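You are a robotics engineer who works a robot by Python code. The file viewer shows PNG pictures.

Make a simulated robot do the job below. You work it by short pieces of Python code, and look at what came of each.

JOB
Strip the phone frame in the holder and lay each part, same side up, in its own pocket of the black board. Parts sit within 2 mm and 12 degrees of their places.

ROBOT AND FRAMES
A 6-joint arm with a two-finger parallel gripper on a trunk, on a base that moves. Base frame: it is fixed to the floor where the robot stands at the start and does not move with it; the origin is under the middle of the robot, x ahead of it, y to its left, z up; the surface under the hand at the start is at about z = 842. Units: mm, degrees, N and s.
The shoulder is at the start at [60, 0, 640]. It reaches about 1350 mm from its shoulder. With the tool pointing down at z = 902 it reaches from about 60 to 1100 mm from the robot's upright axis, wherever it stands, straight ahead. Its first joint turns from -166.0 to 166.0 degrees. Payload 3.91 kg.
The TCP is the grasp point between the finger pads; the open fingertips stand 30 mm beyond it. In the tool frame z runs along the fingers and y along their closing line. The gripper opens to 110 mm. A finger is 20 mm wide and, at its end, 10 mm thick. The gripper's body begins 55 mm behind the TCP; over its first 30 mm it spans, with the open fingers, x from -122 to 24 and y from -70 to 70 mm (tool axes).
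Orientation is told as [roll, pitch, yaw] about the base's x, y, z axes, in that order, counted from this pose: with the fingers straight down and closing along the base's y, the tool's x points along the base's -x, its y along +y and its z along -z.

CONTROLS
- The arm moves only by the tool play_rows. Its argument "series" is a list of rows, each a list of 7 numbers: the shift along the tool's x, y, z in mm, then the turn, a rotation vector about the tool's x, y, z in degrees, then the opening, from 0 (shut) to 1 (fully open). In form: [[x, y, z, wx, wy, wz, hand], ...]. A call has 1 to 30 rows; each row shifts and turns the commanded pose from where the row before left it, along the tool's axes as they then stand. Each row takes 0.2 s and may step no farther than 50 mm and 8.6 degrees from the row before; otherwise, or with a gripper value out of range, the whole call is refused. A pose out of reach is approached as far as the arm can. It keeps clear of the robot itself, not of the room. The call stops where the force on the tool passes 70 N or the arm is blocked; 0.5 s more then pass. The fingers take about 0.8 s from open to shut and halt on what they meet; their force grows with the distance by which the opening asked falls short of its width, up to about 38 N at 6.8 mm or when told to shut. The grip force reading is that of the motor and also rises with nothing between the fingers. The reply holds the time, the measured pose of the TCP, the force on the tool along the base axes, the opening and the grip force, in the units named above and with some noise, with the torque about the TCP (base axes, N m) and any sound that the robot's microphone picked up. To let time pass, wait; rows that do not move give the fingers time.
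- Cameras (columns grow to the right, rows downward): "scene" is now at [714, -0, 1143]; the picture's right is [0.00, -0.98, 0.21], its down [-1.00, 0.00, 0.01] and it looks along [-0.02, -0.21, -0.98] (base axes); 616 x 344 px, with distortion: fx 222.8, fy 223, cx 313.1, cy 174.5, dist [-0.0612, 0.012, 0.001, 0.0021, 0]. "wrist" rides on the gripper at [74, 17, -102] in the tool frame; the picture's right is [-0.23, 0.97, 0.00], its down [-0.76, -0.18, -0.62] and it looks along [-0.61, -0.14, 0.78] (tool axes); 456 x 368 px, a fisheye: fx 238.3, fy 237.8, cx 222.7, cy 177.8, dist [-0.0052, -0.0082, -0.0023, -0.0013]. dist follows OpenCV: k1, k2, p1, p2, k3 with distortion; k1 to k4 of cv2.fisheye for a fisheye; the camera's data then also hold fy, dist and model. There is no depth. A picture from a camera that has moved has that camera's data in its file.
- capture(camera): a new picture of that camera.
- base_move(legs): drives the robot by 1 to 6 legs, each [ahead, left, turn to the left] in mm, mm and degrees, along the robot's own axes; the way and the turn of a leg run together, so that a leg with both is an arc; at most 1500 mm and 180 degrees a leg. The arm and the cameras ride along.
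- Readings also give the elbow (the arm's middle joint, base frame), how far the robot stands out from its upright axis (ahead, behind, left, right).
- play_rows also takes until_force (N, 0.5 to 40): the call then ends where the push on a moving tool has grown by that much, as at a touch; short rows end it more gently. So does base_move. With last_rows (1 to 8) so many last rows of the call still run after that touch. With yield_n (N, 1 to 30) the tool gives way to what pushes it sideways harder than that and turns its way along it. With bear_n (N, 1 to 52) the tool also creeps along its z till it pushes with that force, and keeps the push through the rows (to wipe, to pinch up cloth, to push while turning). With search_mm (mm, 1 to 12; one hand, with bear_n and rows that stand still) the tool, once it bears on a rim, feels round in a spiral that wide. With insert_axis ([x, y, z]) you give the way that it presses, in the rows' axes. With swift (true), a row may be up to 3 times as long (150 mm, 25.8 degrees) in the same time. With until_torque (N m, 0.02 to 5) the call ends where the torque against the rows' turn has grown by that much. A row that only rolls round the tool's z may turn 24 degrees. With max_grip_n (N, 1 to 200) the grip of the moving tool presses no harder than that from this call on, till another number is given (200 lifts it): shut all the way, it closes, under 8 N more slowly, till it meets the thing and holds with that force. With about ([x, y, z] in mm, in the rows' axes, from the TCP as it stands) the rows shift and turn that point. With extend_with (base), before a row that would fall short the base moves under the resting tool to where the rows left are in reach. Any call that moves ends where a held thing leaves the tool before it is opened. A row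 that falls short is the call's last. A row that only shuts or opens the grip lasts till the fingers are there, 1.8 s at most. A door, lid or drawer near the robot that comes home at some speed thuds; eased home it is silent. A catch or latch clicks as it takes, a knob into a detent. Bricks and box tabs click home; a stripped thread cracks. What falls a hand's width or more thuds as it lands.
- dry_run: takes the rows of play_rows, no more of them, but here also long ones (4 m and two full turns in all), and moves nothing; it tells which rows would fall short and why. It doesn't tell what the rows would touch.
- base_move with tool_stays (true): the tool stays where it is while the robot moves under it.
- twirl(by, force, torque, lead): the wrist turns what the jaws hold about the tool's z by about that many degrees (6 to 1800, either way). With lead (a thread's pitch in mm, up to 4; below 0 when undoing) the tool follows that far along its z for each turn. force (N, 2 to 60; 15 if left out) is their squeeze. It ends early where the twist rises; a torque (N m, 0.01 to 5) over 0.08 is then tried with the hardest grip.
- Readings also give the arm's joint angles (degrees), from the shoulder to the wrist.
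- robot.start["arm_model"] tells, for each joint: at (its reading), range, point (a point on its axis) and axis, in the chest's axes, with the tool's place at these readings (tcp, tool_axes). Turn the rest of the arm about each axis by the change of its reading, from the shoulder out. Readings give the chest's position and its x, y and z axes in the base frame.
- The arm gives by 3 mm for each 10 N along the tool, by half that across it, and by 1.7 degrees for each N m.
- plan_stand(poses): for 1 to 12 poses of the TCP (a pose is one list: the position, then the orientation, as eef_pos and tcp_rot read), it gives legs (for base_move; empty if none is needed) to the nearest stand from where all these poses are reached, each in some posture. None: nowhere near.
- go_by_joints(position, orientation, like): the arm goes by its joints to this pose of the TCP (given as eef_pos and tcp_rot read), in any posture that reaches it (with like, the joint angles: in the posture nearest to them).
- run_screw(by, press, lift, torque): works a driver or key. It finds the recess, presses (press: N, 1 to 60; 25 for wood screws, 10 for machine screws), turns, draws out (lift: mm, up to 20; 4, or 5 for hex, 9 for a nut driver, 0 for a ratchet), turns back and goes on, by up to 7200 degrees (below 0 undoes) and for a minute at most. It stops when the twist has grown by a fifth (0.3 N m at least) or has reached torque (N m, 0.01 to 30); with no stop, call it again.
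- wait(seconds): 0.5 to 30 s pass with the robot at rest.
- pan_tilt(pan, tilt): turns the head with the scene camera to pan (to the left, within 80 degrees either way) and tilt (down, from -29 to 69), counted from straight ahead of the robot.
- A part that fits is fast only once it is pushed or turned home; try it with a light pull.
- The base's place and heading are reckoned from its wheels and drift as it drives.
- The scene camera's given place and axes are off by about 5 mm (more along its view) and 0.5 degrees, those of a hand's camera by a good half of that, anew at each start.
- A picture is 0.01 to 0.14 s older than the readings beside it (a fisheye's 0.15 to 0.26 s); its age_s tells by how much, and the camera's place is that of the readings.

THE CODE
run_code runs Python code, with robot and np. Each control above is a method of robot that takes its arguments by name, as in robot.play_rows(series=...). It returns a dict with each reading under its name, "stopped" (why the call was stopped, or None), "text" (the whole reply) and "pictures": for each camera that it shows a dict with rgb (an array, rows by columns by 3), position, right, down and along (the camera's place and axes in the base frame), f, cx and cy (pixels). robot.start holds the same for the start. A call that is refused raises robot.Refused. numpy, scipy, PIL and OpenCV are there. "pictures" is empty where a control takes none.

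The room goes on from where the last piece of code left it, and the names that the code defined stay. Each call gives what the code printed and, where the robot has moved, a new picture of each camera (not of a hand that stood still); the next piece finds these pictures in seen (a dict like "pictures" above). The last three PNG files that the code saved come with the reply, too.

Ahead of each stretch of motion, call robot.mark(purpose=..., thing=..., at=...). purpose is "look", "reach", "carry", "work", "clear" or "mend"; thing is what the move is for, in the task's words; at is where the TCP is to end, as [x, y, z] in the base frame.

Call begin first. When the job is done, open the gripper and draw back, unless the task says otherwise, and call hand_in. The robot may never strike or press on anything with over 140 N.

Request:
begin()

```text
The code runs in /workdir/runs/start0.
time: 0.0
eef_pos: [604.2, 18.2, 1105.1]
tcp_rot: [-0.1, 0.1, 0.0]
ft_force: [-0.7, 0.8, 0.0]
moment: [0.05, -0.01, -0.03]
width: 110.1
grip_force: 0.1
joint angles: [-2.0, -4.6, 0.0, 91.3, 0.0, 93.2, 2.1]
elbow: [58.6, -1.0, 1237.6]
robot x, y, heading: [1.0, -0.8, 0.0]
stands out: [731.0, 305.0, 305.0, 305.0]
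chest position: [61.1, -0.6, 639.5]
chest axes: [[1.0, 0.0, -0.0026], [0.0, 1.0, -0.0001], [0.0026, 0.0001, 1.0]]
head pan, tilt: [-11.9, 0.8]
at 0 s; pictures: scene, wrist
```

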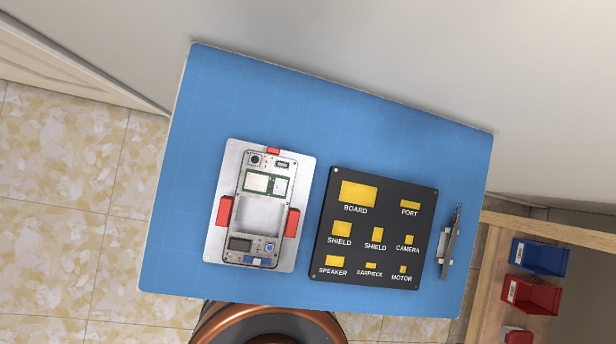

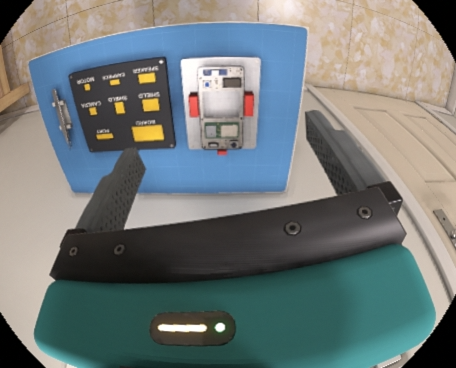

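```python
import cv2, json
from PIL import Image
s=robot.start
for k,v in s.items():
    if k!='pictures': print(k, v)
for c,p in s['pictures'].items():
    print(c,{k:v for k,v in p.items() if k!='rgb'})
def up(rgb,box,sc,name):
    x0,y0,x1,y1=box
    im=Image.fromarray(rgb[y0:y1,x0:x1]).resize(((x1-x0)*sc,(y1-y0)*sc),Image.BICUBIC)
    im.save(name)
up(s['pictures']['scene']['rgb'],(190,125,480,305),5,'a.png')
up(s['pictures']['wrist']['rgb'],(40,40,280,170),6,'b.png')
```

```text
stopped None
text time: 0.0
eef_pos: [604.2, 18.2, 1105.1]
tcp_rot: [-0.1, 0.1, 0.0]
ft_force: [-0.7, 0.8, 0.0]
moment: [0.05, -0.01, -0.03]
width: 110.1
grip_force: 0.1
joint angles: [-2.0, -4.6, 0.0, 91.3, 0.0, 93.2, 2.1]
elbow: [58.6, -1.0, 1237.6]
robot x, y, heading: [1.0, -0.8, 0.0]
stands out: [731.0, 305.0, 305.0, 305.0]
chest position: [61.1, -0.6, 639.5]
chest axes: [[1.0, 0.0, -0.0026], [0.0, 1.0, -0.0001], [0.0026, 0.0001, 1.0]]
head pan, tilt: [-11.9, 0.8]
time 0.0
eef_pos [604.2, 18.2, 1105.1]
tcp_rot [-0.1, 0.1, 0.0]
ft_force [-0.7, 0.8, 0.0]
moment [0.05, -0.01, -0.03]
width 110.1
grip_force 0.1
joint angles [-2.0, -4.6, 0.0, 91.3, 0.0, 93.2, 2.1]
elbow [58.6, -1.0, 1237.6]
robot x, y, heading [1.0, -0.8, 0.0]
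stands out [731.0, 305.0, 305.0, 305.0]
chest position [61.1, -0.6, 639.5]
chest axes [[1.0, 0.0, -0.0026], [0.0, 1.0, -0.0001], [0.0026, 0.0001, 1.0]]
head pan, tilt [-11.9, 0.8]
arm_model {'at': [-2.05, -4.58, 0.0, 91.3, -0.01, 93.18, 2.05], 'range': [[-164.0, 164.0], [-84.0, 118.0], [0.0, 0.0], [2.0, 147.0], [-164.0, 164.0], [-115.0, 115.0], [-172.0, 172.0]], 'point': [[-1.3, 0.0, -149.3], [-1.7, 0.0, 0.7], [-16.3, -0.6, 177.9], [-4.5, -0.1, 595.3], [167.4, 6.0, 651.9], [538.6, 19.3, 674.2], [538.9, 19.3, 604.2]], 'axis': [[0.0026, 0.0001, -1.0], [-0.0357, 0.9994, 0.0], [0.0, 0.0, 0.0], [-0.0357, 0.9994, 0.0], [0.9976, 0.0357, 0.0598], [-0.0357, 0.9994, -0.0001], [0.0043, 0.0, -1.0]], 'slides': [False, False, False, False, False, False, False], 'tcp': [539.5, 19.3, 469.2], 'tool_axes': [[-1.0, 0.0001, -0.0043], [0.0001, 1.0, 0.0], [0.0043, 0.0, -1.0]]}
scene {'position': array([ 714.,   -0., 1143.]), 'right': array([ 1.000e-04, -9.784e-01,  2.069e-01]), 'down': array([-0.9999,  0.003 ,  0.0149]), 'along': array([-0.0152, -0.2069, -0.9782]), 'f': 222.8, 'cx': 313.1, 'cy': 174.5, 'fy': 223.0, 'dist': array([-0.0612,  0.012 ,  0.001 ,  0.0021,  0.    ]), 'model': 'radial', 'age_s': 0.045}
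wrist {'position': array([ 532.7,   36.7, 1207.3]), 'right': array([2.283e-01, 9.736e-01, 7.000e-04]), 'down': array([ 0.7617, -0.179 ,  0.6227]), 'along': array([ 0.6063, -0.1416, -0.7824]), 'f': 238.3, 'cx': 222.7, 'cy': 177.8, 'fy': 237.8, 'dist': array([-0.0052, -0.0082, -0.0023, -0.0013]), 'model': 'fisheye', 'age_s': 0.226}
at 0 s; pictures: a.png, b.png
```

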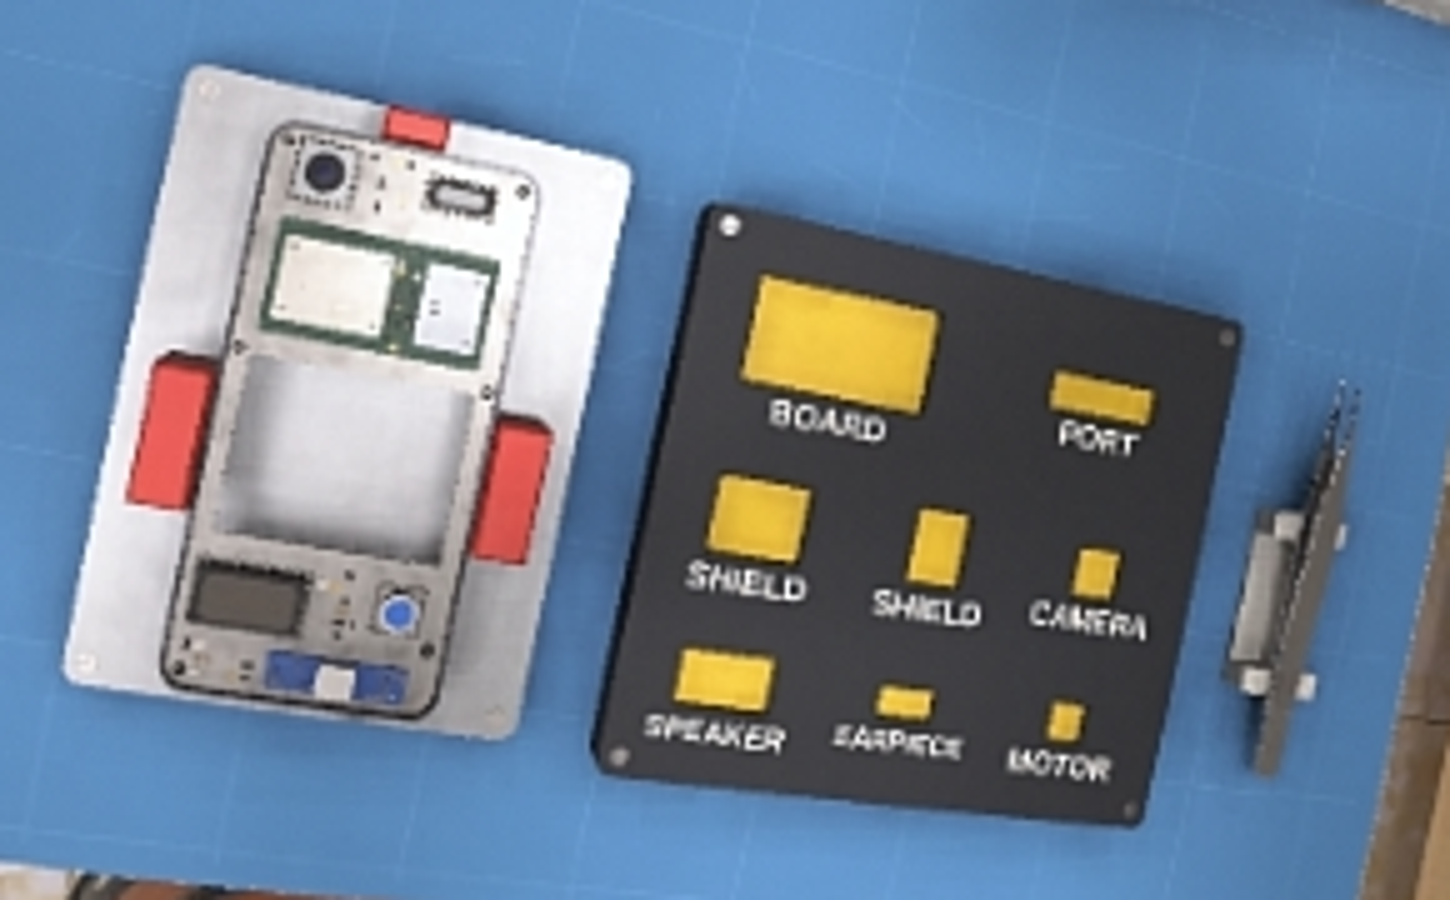

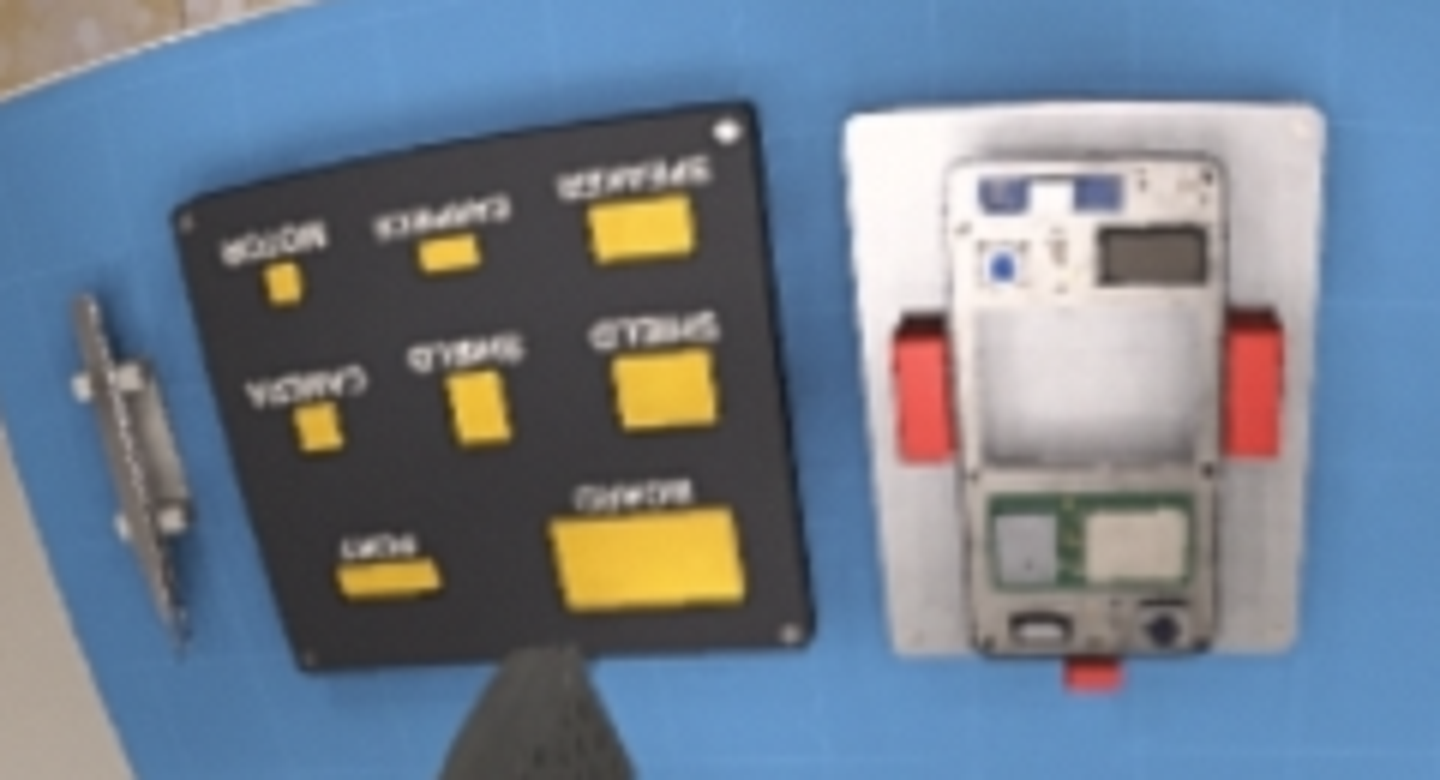

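```python
from scipy.spatial.transform import Rotation as Rot
def cap(c):
    r=robot.capture(camera=c)
    return r
r=cap('scene'); print(r.keys()); print(r['text'])
def avg(c,n=8):
    ps=[cap(c)['pictures'][c] for i in range(n)]
    p=dict(ps[-1]); p['rgb']=np.mean([q['rgb'].astype(np.float32) for q in ps],0)
    for k in ['position','right','down','along']:
        p[k]=np.mean([q[k] for q in ps],0)
    p['all']=ps
    return p
def Rcam(p):
    R=np.array([p['right'],p['down'],p['along']],float)
    U,_,Vt=np.linalg.svd(R); return U@Vt
def proj(p,X):
    X=np.asarray(X,float); sh=X.shape[:-1]
    Y=(X.reshape(-1,3)-p['position'])@Rcam(p).T
    d=p['dist']
    if p['model']=='fisheye':
        r=np.hypot(Y[:,0],Y[:,1]); th=np.arctan2(r,Y[:,2])
        td=th*(1+d[0]*th**2+d[1]*th**4+d[2]*th**6+d[3]*th**8)
        x=Y[:,0]/np.maximum(r,1e-9)*td; y=Y[:,1]/np.maximum(r,1e-9)*td
    else:
        a=Y[:,0]/Y[:,2]; b=Y[:,1]/Y[:,2]; r2=a*a+b*b
        k=1+d[0]*r2+d[1]*r2**2+d[4]*r2**3
        x=a*k+2*d[2]*a*b+d[3]*(r2+2*a*a); y=b*k+d[2]*(r2+2*b*b)+2*d[3]*a*b
    return np.stack([x*p['f']+p['cx'],y*p['fy']+p['cy']],-1).reshape(sh+(2,))
def ray(p,uv):
    uv=np.asarray(uv,float).reshape(-1,2)
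    K=np.array([[p['f'],0,p['cx']],[0,p['fy'],p['cy']],[0,0,1]])
    if p['model']=='fisheye':
        x=(uv[:,0]-p['cx'])/p['f']; y=(uv[:,1]-p['cy'])/p['fy']; td=np.hypot(x,y); th=td.copy(); d=p['dist']
        for i in range(20): th=td/(1+d[0]*th**2+d[1]*th**4+d[2]*th**6+d[3]*th**8)
        v=np.stack([x/td*np.sin(th),y/td*np.sin(th),np.cos(th)],-1)
    else:
        n=cv2.undistortPoints(uv.reshape(-1,1,2),K,np.array(p['dist'])).reshape(-1,2)
        v=np.c_[n,np.ones(len(n))]; v/=np.linalg.norm(v,axis=1)[:,None]
    return v@Rcam(p)
def onz(p,uv,z):
    v=ray(p,uv); return p['position']+v*((z-p['position'][2])/v[:,2])[:,None]
def tri(obs):
    A=np.zeros((3,3)); b=np.zeros(3)
    for p,uv in obs:
        v=ray(p,uv)[0]; M=np.eye(3)-np.outer(v,v); A+=M; b+=M@p['position']
    X=np.linalg.solve(A,b)
    return X,[np.round(proj(p,X)-uv,2) for p,uv in obs]
def ortho(p,xr,yr,z,sc,name=None,grid=10,gamma=1):
    # picture: up=+x, left=+y
    xs=xr[1]-(np.arange(int((xr[1]-xr[0])*sc))+.5)/sc; ys=yr[1]-(np.arange(int((yr[1]-yr[0])*sc))+.5)/sc
    Y,X=np.meshgrid(ys,xs); P=np.stack([X,Y,np.full_like(X,z)],-1)
    uv=proj(p,P).astype(np.float32)
    im=cv2.remap(p['rgb'].astype(np.float32),uv[...,0],uv[...,1],cv2.INTER_CUBIC)
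    im=(np.clip(im/255,0,1)**gamma*255).astype(np.uint8)
    if grid:
        im=im.copy()
        for x in range(int(np.ceil(xr[0]/grid))*grid,int(xr[1])+1,grid):
            r=int((xr[1]-x)*sc); cv2.line(im,(0,r),(8,r),(255,0,0),1); cv2.putText(im,str(x),(10,r+4),0,0.4,(255,0,0),1)
        for y in range(int(np.ceil(yr[0]/grid))*grid,int(yr[1])+1,grid):
            c=int((yr[1]-y)*sc); cv2.line(im,(c,0),(c,8),(255,0,0),1); cv2.putText(im,str(y),(c-12,20),0,0.4,(255,0,0),1)
    if name: Image.fromarray(im).save(name)
    return im
def up(rgb,box,sc,name,gamma=1):
    x0,y0,x1,y1=box
    a=cv2.resize(rgb[y0:y1,x0:x1].astype(np.float32),None,fx=sc,fy=sc,interpolation=cv2.INTER_CUBIC)
    a=(np.clip(a/255,0,1)**gamma*255).astype(np.uint8).copy()
    st=10 if sc>=5 else 20
    for x in range((x0//st+1)*st,x1,st):
        c=int((x-x0+.5)*sc); cv2.line(a,(c,0),(c,8),(255,0,0),1); cv2.putText(a,str(x),(c-12,20),0,0.4,(255,0,0),1)
    for y in range((y0//st+1)*st,y1,st):
        c=int((y-y0+.5)*sc); cv2.line(a,(0,c),(8,c),(255,0,0),1); cv2.putText(a,str(y),(10,c+4),0,0.4,(255,0,0),1)
    if name: Image.fromarray(a).save(name)
    return a
S0=avg('scene',16); W0=avg('wrist',16)
print(np.std([q['rgb'].astype(float) for q in S0['all']],0).mean(), np.std([q['position'] for q in S0['all']],0), np.std([q['position'] for q in W0['all']],0))
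up(S0['rgb'],(205,135,315,275),8,'a.png')
up(S0['rgb'],(420,190,480,290),10,'b.png')
up(W0['rgb'],(40,80,90,155),12,'c.png')
```

```text
dict_keys(['stopped', 'text', 'taken', 'pictures'])
taken
0.7308263737807312 [0. 0. 0.] [1.13686838e-13 0.00000000e+00 2.27373675e-13]
at 0 s; pictures: a.png, b.png, c.png
```

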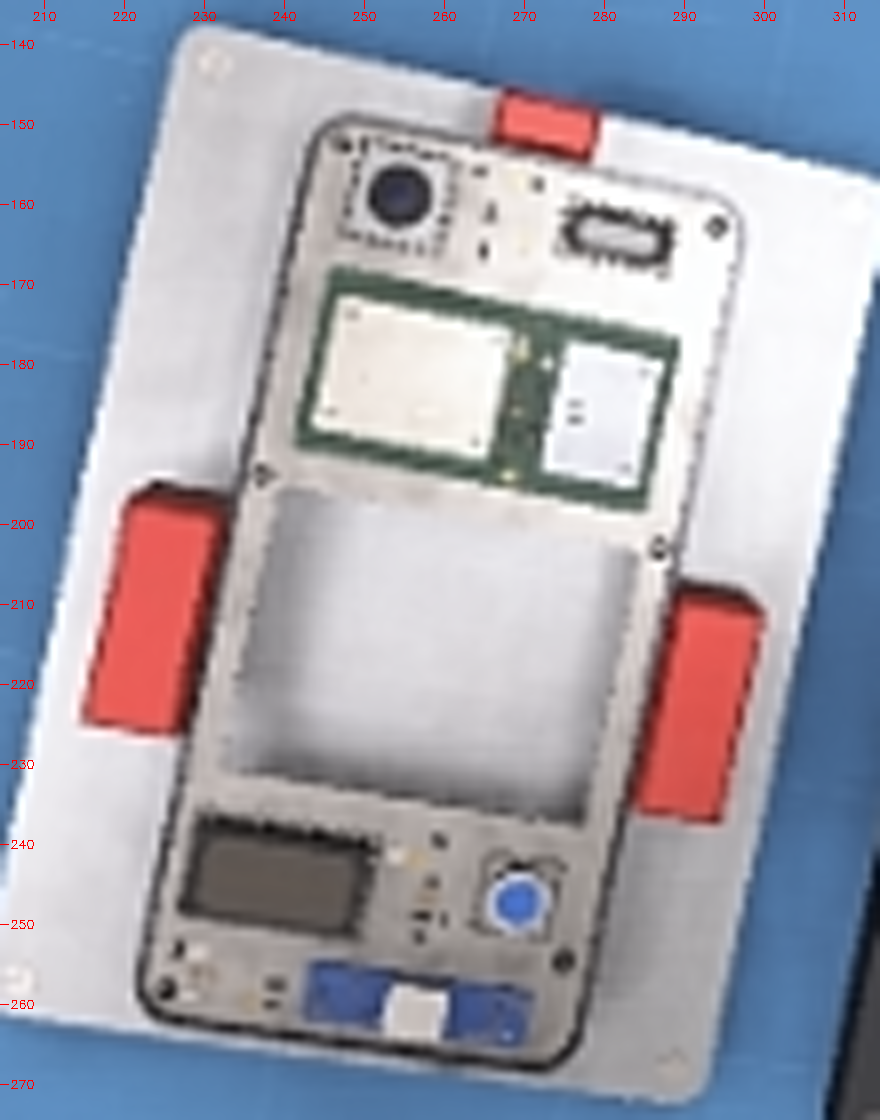

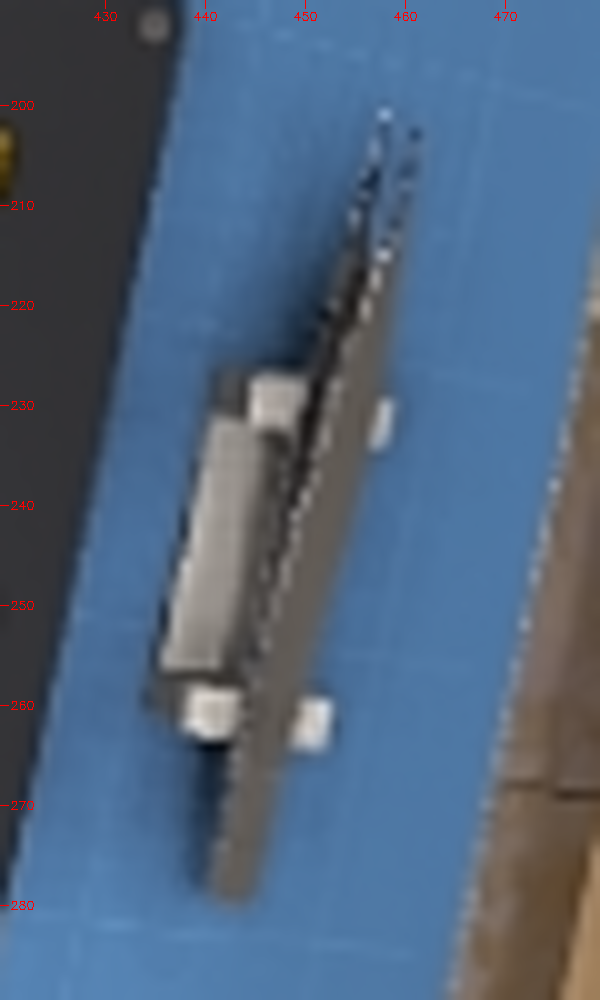

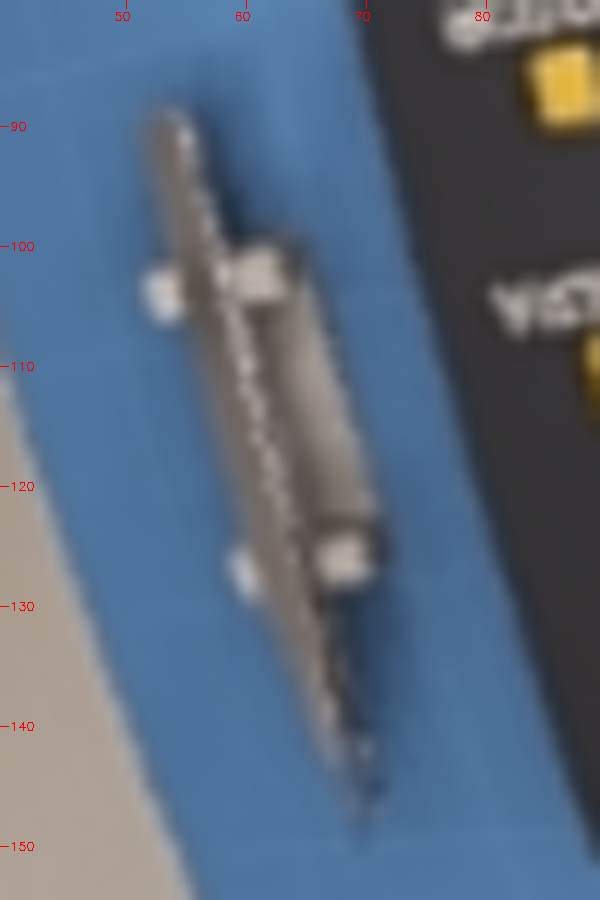

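```python
from scipy import ndimage as ni
def yellow(p,minpx=8):
    a=p['rgb'].astype(np.float32)
    yv=(a[...,0]+a[...,1])/2-a[...,2]
    m=(yv>60)&(a[...,0]>120)&(a[...,1]>90)&(a[...,1]>0.65*a[...,0])
    L,n=ni.label(m); out=[]
    for i in range(1,n+1):
        mm=L==i
        if mm.sum()<minpx: continue
        top=np.percentile(yv[mm],70)
        if top<110: continue
        md=ni.binary_dilation(mm,iterations=2)
        w=np.clip(yv/top,0,1)*md
        ys,xs=np.nonzero(md); ww=w[ys,xs]
        out.append((np.array([np.sum(xs*ww),np.sum(ys*ww)])/ww.sum(),ww.sum()))
    return out
ys=yellow(S0); yw=yellow(W0)
for u,a in ys: print('S',u.round(1),round(a),onz(S0,u,850).round(1))
for u,a in yw: print('W',u.round(1),round(a),onz(W0,u,850).round(1))
for u,a in ys:
    X=onz(S0,u,850)[0]
    d=[np.linalg.norm(onz(W0,v,850)[0]-X) for v,b in yw]; j=np.argmin(d)
    if d[j]<12: print(tri([(S0,u),(W0,yw[j][0])]))
ortho(S0,(570,750),(-290,90),850,4,'a.png',grid=20)
ortho(W0,(570,750),(-290,90),850,4,'b.png',grid=20)
up(W0['rgb'],(175,52,270,160),9,'c.png')
```

```text
S [357.5 193.5] 723 [[ 682.5 -125.8  850. ]]
S [409.9 204.2] 136 [[ 664.5 -210.3  850. ]]
S [341.2 228.3] 261 [[ 634.5 -101.9  850. ]]
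S [377.1 234.2] 137 [[ 622.8 -156.6  850. ]]
S [408.7 239.2] 72 [[ 611.6 -209.1  850. ]]
S [334.4 260.5] 188 [[589.7 -92.1 850. ]]
S [370.4 265.1] 59 [[ 578.  -146.7  850. ]]
S [402.5 268.9] 45 [[ 566.8 -199.6  850. ]]
W [146.5  77.6] 156 [[589.2 -97.5 850. ]]
W [114.3  81.7] 54 [[ 577.1 -152.5  850. ]]
W [86.8 86.6] 37 [[ 565.7 -206.   850. ]]
W [150.4 104.3] 191 [[ 634.2 -107.3  850. ]]
W [119.3 107.4] 101 [[ 622.3 -162.6  850. ]]
W [ 92.6 110.7] 53 [[ 610.5 -215.8  850. ]]
W [147.7 132.8] 442 [[ 682.5 -131.8  850. ]]
W [104.3 135.9] 87 [[ 664.  -217.1  850. ]]
(array([ 682.20429507, -128.78371127,  850.01151441]), [array([1.96, 0.18]), array([ 1.47, -0.54])])
(array([ 663.95868977, -214.84785703,  848.3932665 ]), [array([1.96, 0.08]), array([ 1.27, -0.75])])
(array([ 634.07852499, -104.46141068,  850.2473594 ]), [array([1.81, 0.23]), array([ 1.48, -0.46])])
(array([ 622.18989813, -159.86089932,  849.50584645]), [array([1.88, 0.2 ]), array([ 1.42, -0.63])])
(array([ 610.50502653, -213.58507464,  848.40939938]), [array([1.93, 0.18]), array([ 1.33, -0.75])])
(array([589.28815781, -94.6618509 , 850.36911497]), [array([1.81, 0.27]), array([ 1.56, -0.45])])
(array([ 577.16088889, -149.81972345,  849.53592355]), [array([1.8 , 0.26]), array([ 1.45, -0.6 ])])
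(array([ 565.64410342, -203.39014885,  849.09925965]), [array([1.85, 0.25]), array([ 1.36, -0.72])])
at 0 s; pictures: a.png, b.png, c.png
```

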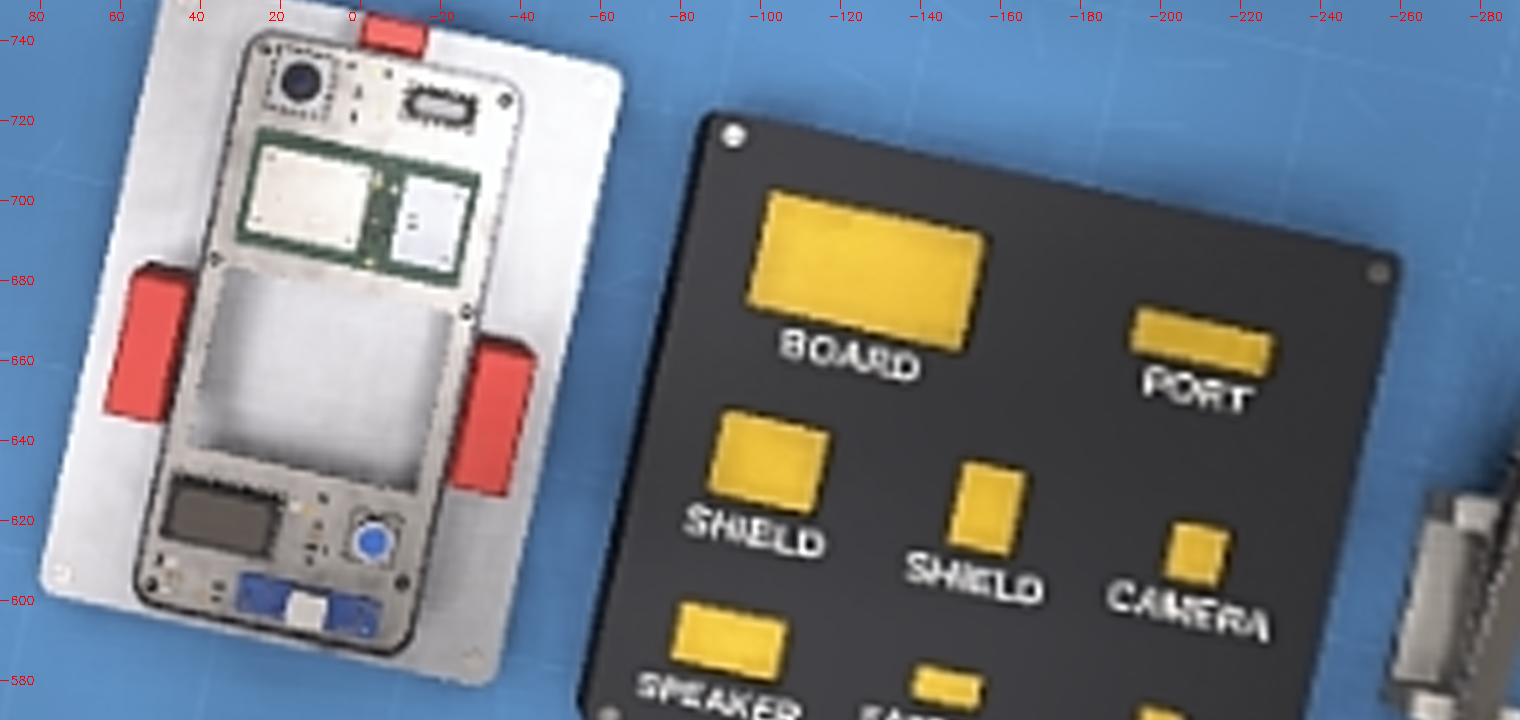

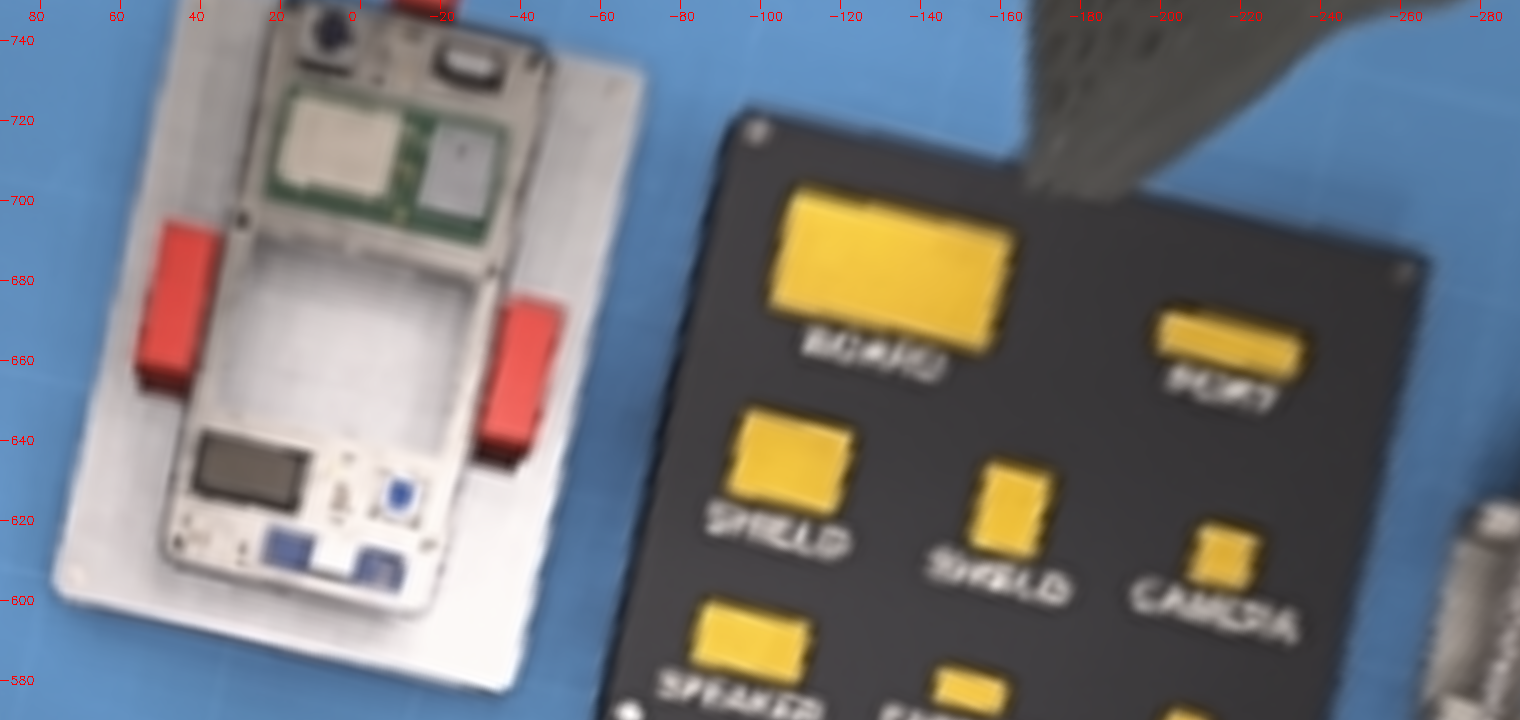

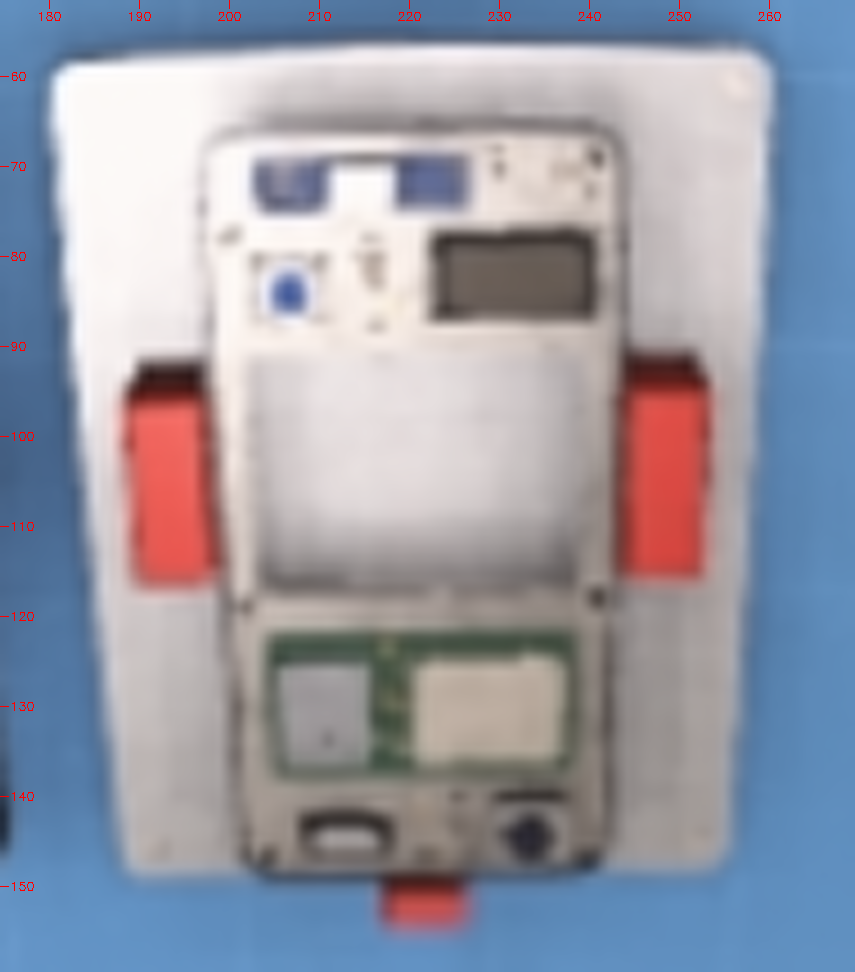

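```python
R0=np.diag([-1.,1,-1])
def Rtool(rpy): return Rot.from_euler('xyz',rpy,degrees=True).as_matrix()@R0
def pose(r): return np.array(r['eef_pos'],float),Rtool(r['tcp_rot'])
t,R=pose(robot.start)
print('cam in tool',(W0['position']-t)@R, Rcam(W0)@R)
def draw(p,box,sc,name,polys,gamma=1):
    a=up(p['rgb'],box,sc,None,gamma)
    for P,col in polys:
        uv=(proj(p,np.array(P))-box[:2]+.5)*sc
        cv2.polylines(a,[np.round(uv*16).astype(np.int32)],True,col,1,cv2.LINE_AA,4)
    if name: Image.fromarray(a).save(name)
    return a
def tips(t,R,w,z=30):
    out=[]
    for s in (-1,1):
        q=np.array([[10,s*w/2,z],[-10,s*w/2,z],[-10,s*(w/2+10),z],[10,s*(w/2+10),z]])
        out.append((q@R.T+t,(255,255,0)))
    return out
draw(W0,(60,130,170,250),8,'a.png',tips(t,R,110),0.6)
draw(W0,(290,95,400,215),8,'b.png',tips(t,R,110),0.6)
# relative heights
W0s=dict(W0); W0s['position']=W0['position']+np.array([0.3,5.4,0])
for n,a,b in [('motor',(269.1,247.2),(206.7,84.1)),('camera',(254.4,158.9),(233.2,144.3)),('screwL',(237,193.7),(241,117.9)),('screwR',(286.7,202.9),(201.5,118.9)),('screwBL',(225.2,258.2),(240.8,69.1)),('screwBR',(275,254.5),(200,77.7)),('redL',(214.8,224.6),(253.3,94.5)),('speaker',(239,244.8),(231.8,82.7)),('plate',(288.5,267.6),(184.5,62)),('plate',(206.5,256.8),(256.3,60.8)),('plate',(231.2,142.3),(252.4,144.3))]:
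    print(n,tri([(S0,np.array(a)),(W0s,np.array(b))]))
```

```text
cam in tool [  71.67826366   18.32181734 -102.10718647] [[-0.22827174  0.97359348 -0.00278318]
 [-0.7606226  -0.1801209  -0.62370645]
 [-0.60773784 -0.14025761  0.78165371]]
motor (array([621.31687829,  -2.459797  , 869.35321221]), [array([-0.34, -0.05]), array([-0.29,  0.02])])
camera (array([728.48744315,  13.85896657, 872.37742893]), [array([-0.15, -0.04]), array([-0.11, -0.01])])
screwL (array([687.25836916,  34.86841096, 866.96730496]), [array([-0.38, -0.08]), array([-0.29, -0.02])])
screwR (array([674.72070925, -24.7699882 , 867.55898636]), [array([-0.06, -0.01]), array([-0.05,  0.  ])])
screwBL (array([610.45759975,  49.76881062, 867.48390441]), [array([-0.57, -0.08]), array([-0.47, -0.03])])
screwBR (array([610.29829679,  -9.7406396 , 865.51830119]), [array([-0.25, -0.04]), array([-0.22,  0.02])])
redL (array([651.89324678,  60.12144629, 869.93401901]), [array([-0.46, -0.09]), array([-0.35, -0.04])])
speaker (array([627.00095006,  32.99744389, 871.23329146]), [array([-0.53, -0.09]), array([-0.44, -0.01])])
plate (array([583.95783504, -28.35395785, 846.77042553]), [array([-0.17, -0.03]), array([-0.15,  0.02])])
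plate (array([606.42848364,  75.70218535, 848.37177445]), [array([-0.42, -0.06]), array([-0.34, -0.04])])
plate (array([750.85639032,  44.42195676, 846.5569961 ]), [array([-0.39, -0.12]), array([-0.27, -0.04])])
at 0 s; pictures: a.png, b.png
```

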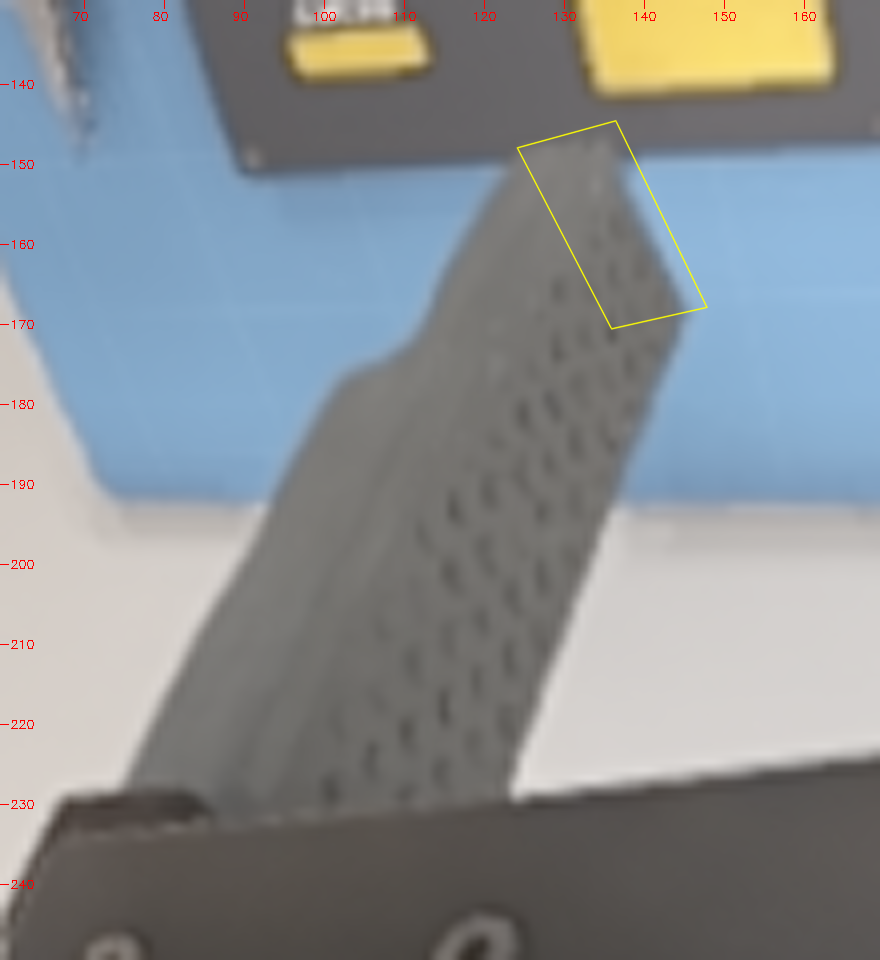

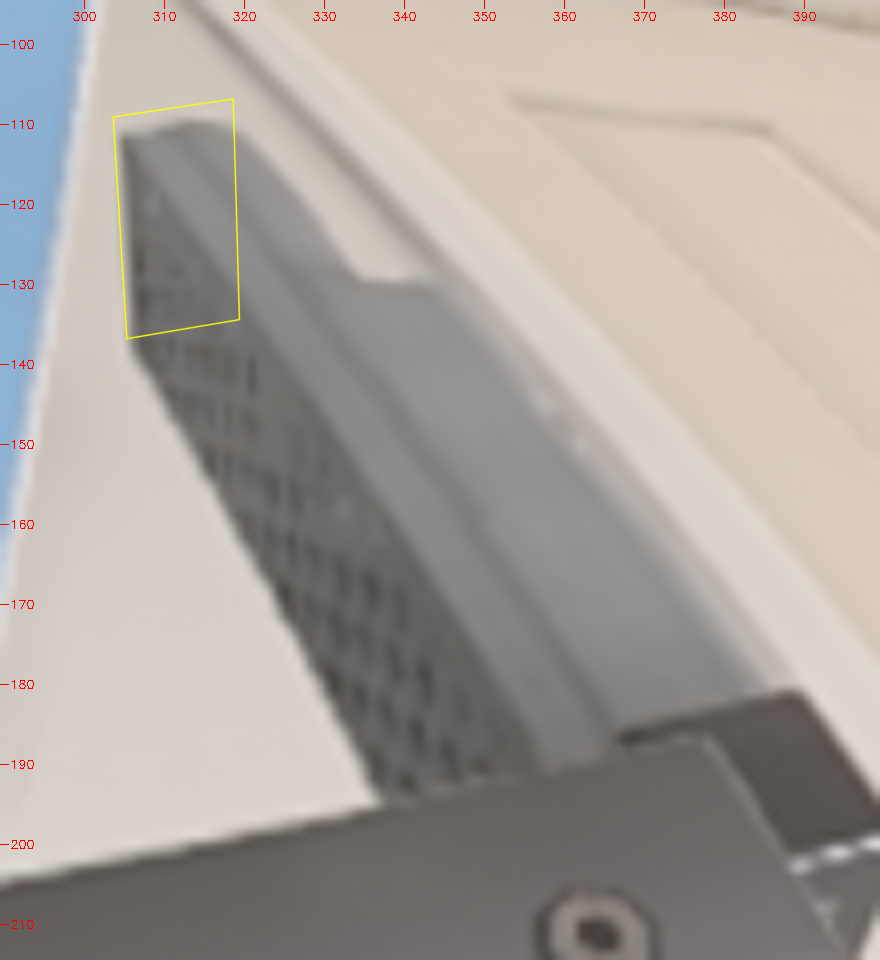

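```python
def ortho2(p,c,ang,ur,vr,z,sc,name=None,grid=10,gamma=1,polys=[],lines=False):
    a=np.radians(ang); eu=np.array([np.cos(a),np.sin(a),0]); ev=np.array([-np.sin(a),np.cos(a),0])
    us=ur[1]-(np.arange(int((ur[1]-ur[0])*sc))+.5)/sc; vs=vr[1]-(np.arange(int((vr[1]-vr[0])*sc))+.5)/sc
    V,U=np.meshgrid(vs,us); P=np.array([c[0],c[1],z])+U[...,None]*eu+V[...,None]*ev
    uv=proj(p,P).astype(np.float32)
    im=cv2.remap(p['rgb'].astype(np.float32),uv[...,0],uv[...,1],cv2.INTER_CUBIC)
    if grid is None: return im
    im=(np.clip(im/255,0,1)**gamma*255).astype(np.uint8).copy()
    for x in range(int(np.ceil(ur[0]/grid))*grid,int(ur[1])+1,grid):
        r=int((ur[1]-x)*sc); cv2.line(im,(0,r),(im.shape[1] if lines else 8,r),(255,0,0),1); cv2.putText(im,str(x),(10,r+4),0,0.4,(255,0,0),1)
    for y in range(int(np.ceil(vr[0]/grid))*grid,int(vr[1])+1,grid):
        cc=int((vr[1]-y)*sc); cv2.line(im,(cc,0),(cc,im.shape[0] if lines else 8),(255,0,0),1); cv2.putText(im,str(y),(cc-12,20),0,0.4,(255,0,0),1)
    for Q,col in polys:
        Q=np.array(Q,float); 
        if Q.shape[1]==3: Q=Q-np.array([c[0],c[1],0]); Q=np.c_[Q@eu,Q@ev]
        px=np.c_[(vr[1]-Q[:,1])*sc-.5,(ur[1]-Q[:,0])*sc-.5]
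        cv2.polylines(im,[np.round(px*16).astype(np.int32)],True,col,1,cv2.LINE_AA,4)
    if name: Image.fromarray(im).save(name)
    return im
ortho2(S0,(668,9),-11.8,(-80,80),(-60,60),868,7,'a.png',gamma=1.5)
ortho2(S0,(630,-157),-11.8,(-90,90),(-100,100),850,6,'b.png',gamma=0.6)
```

```text
at 0 s; pictures: a.png, b.png
```

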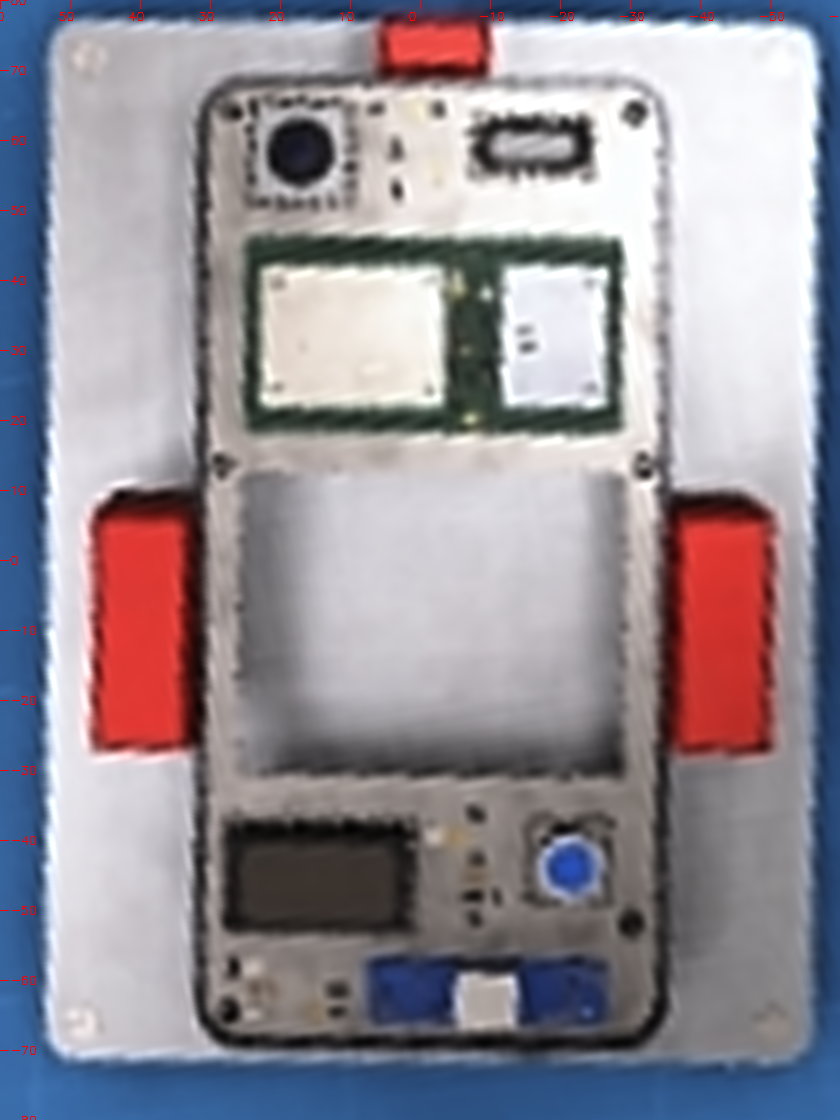

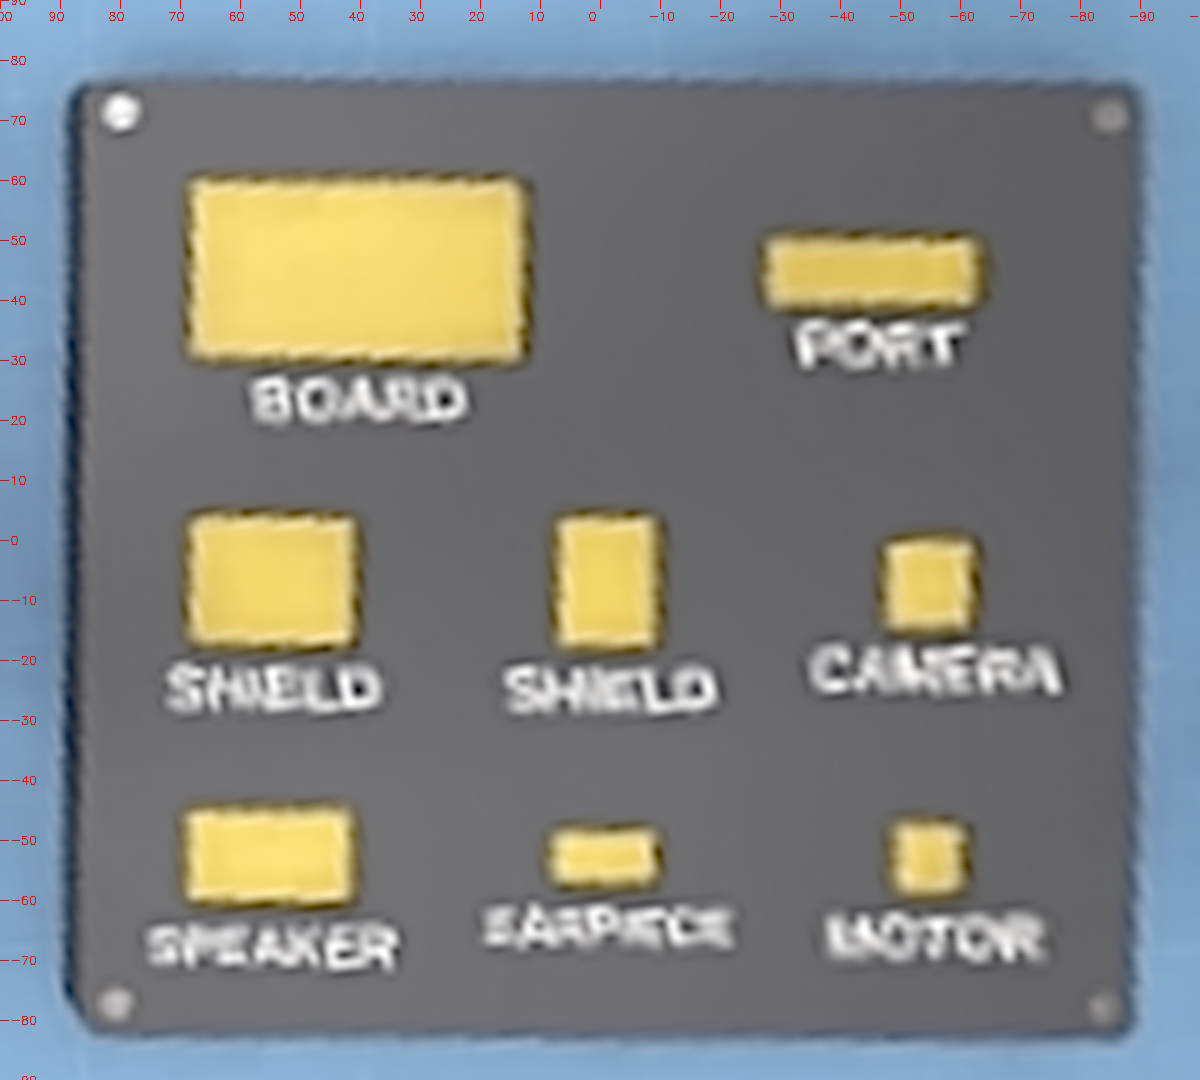

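```python
C0=np.array([668,9,0.]); ANG=-11.8
eu=np.array([np.cos(np.radians(ANG)),np.sin(np.radians(ANG)),0]); ev=np.array([-eu[1],eu[0],0]); ez=np.array([0,0,1.])
def uvz(X): X=np.asarray(X,float)-C0; return np.stack([X@eu,X@ev,X[...,2]],-1)
def xyz(u,v,z): return C0+u*eu+v*ev+z*ez
up(S0['rgb'],(0,0,308,200),5,'a.png')
up(S0['rgb'],(400,90,616,290),5,'b.png')
up(W0['rgb'],(0,0,456,368),3,'c.png')
print(uvz(onz(S0,[(196,42),(340,82),(490,133)],842)).round(1))
print(uvz(onz(W0,[(75,191),(180,193),(284,191)],842)).round(1))
print(uvz(onz(S0,[(168,115),(100,85),(484,196),(600,225)],0)).round(1))
```

```text
[[ 190.2  122.2  842. ]
 [ 192.1  -74.   842. ]
 [ 188.3 -352.8  842. ]]
[[ 184.1 -361.2  842. ]
 [ 191.   -97.6  842. ]
 [ 191.3  120.6  842. ]]
[[  213.    505.7     0. ]
 [  279.2   822.6     0. ]
 [  171.6 -1379.2     0. ]
 [  158.2 -2604.6     0. ]]
at 0 s; pictures: a.png, b.png, c.png
```

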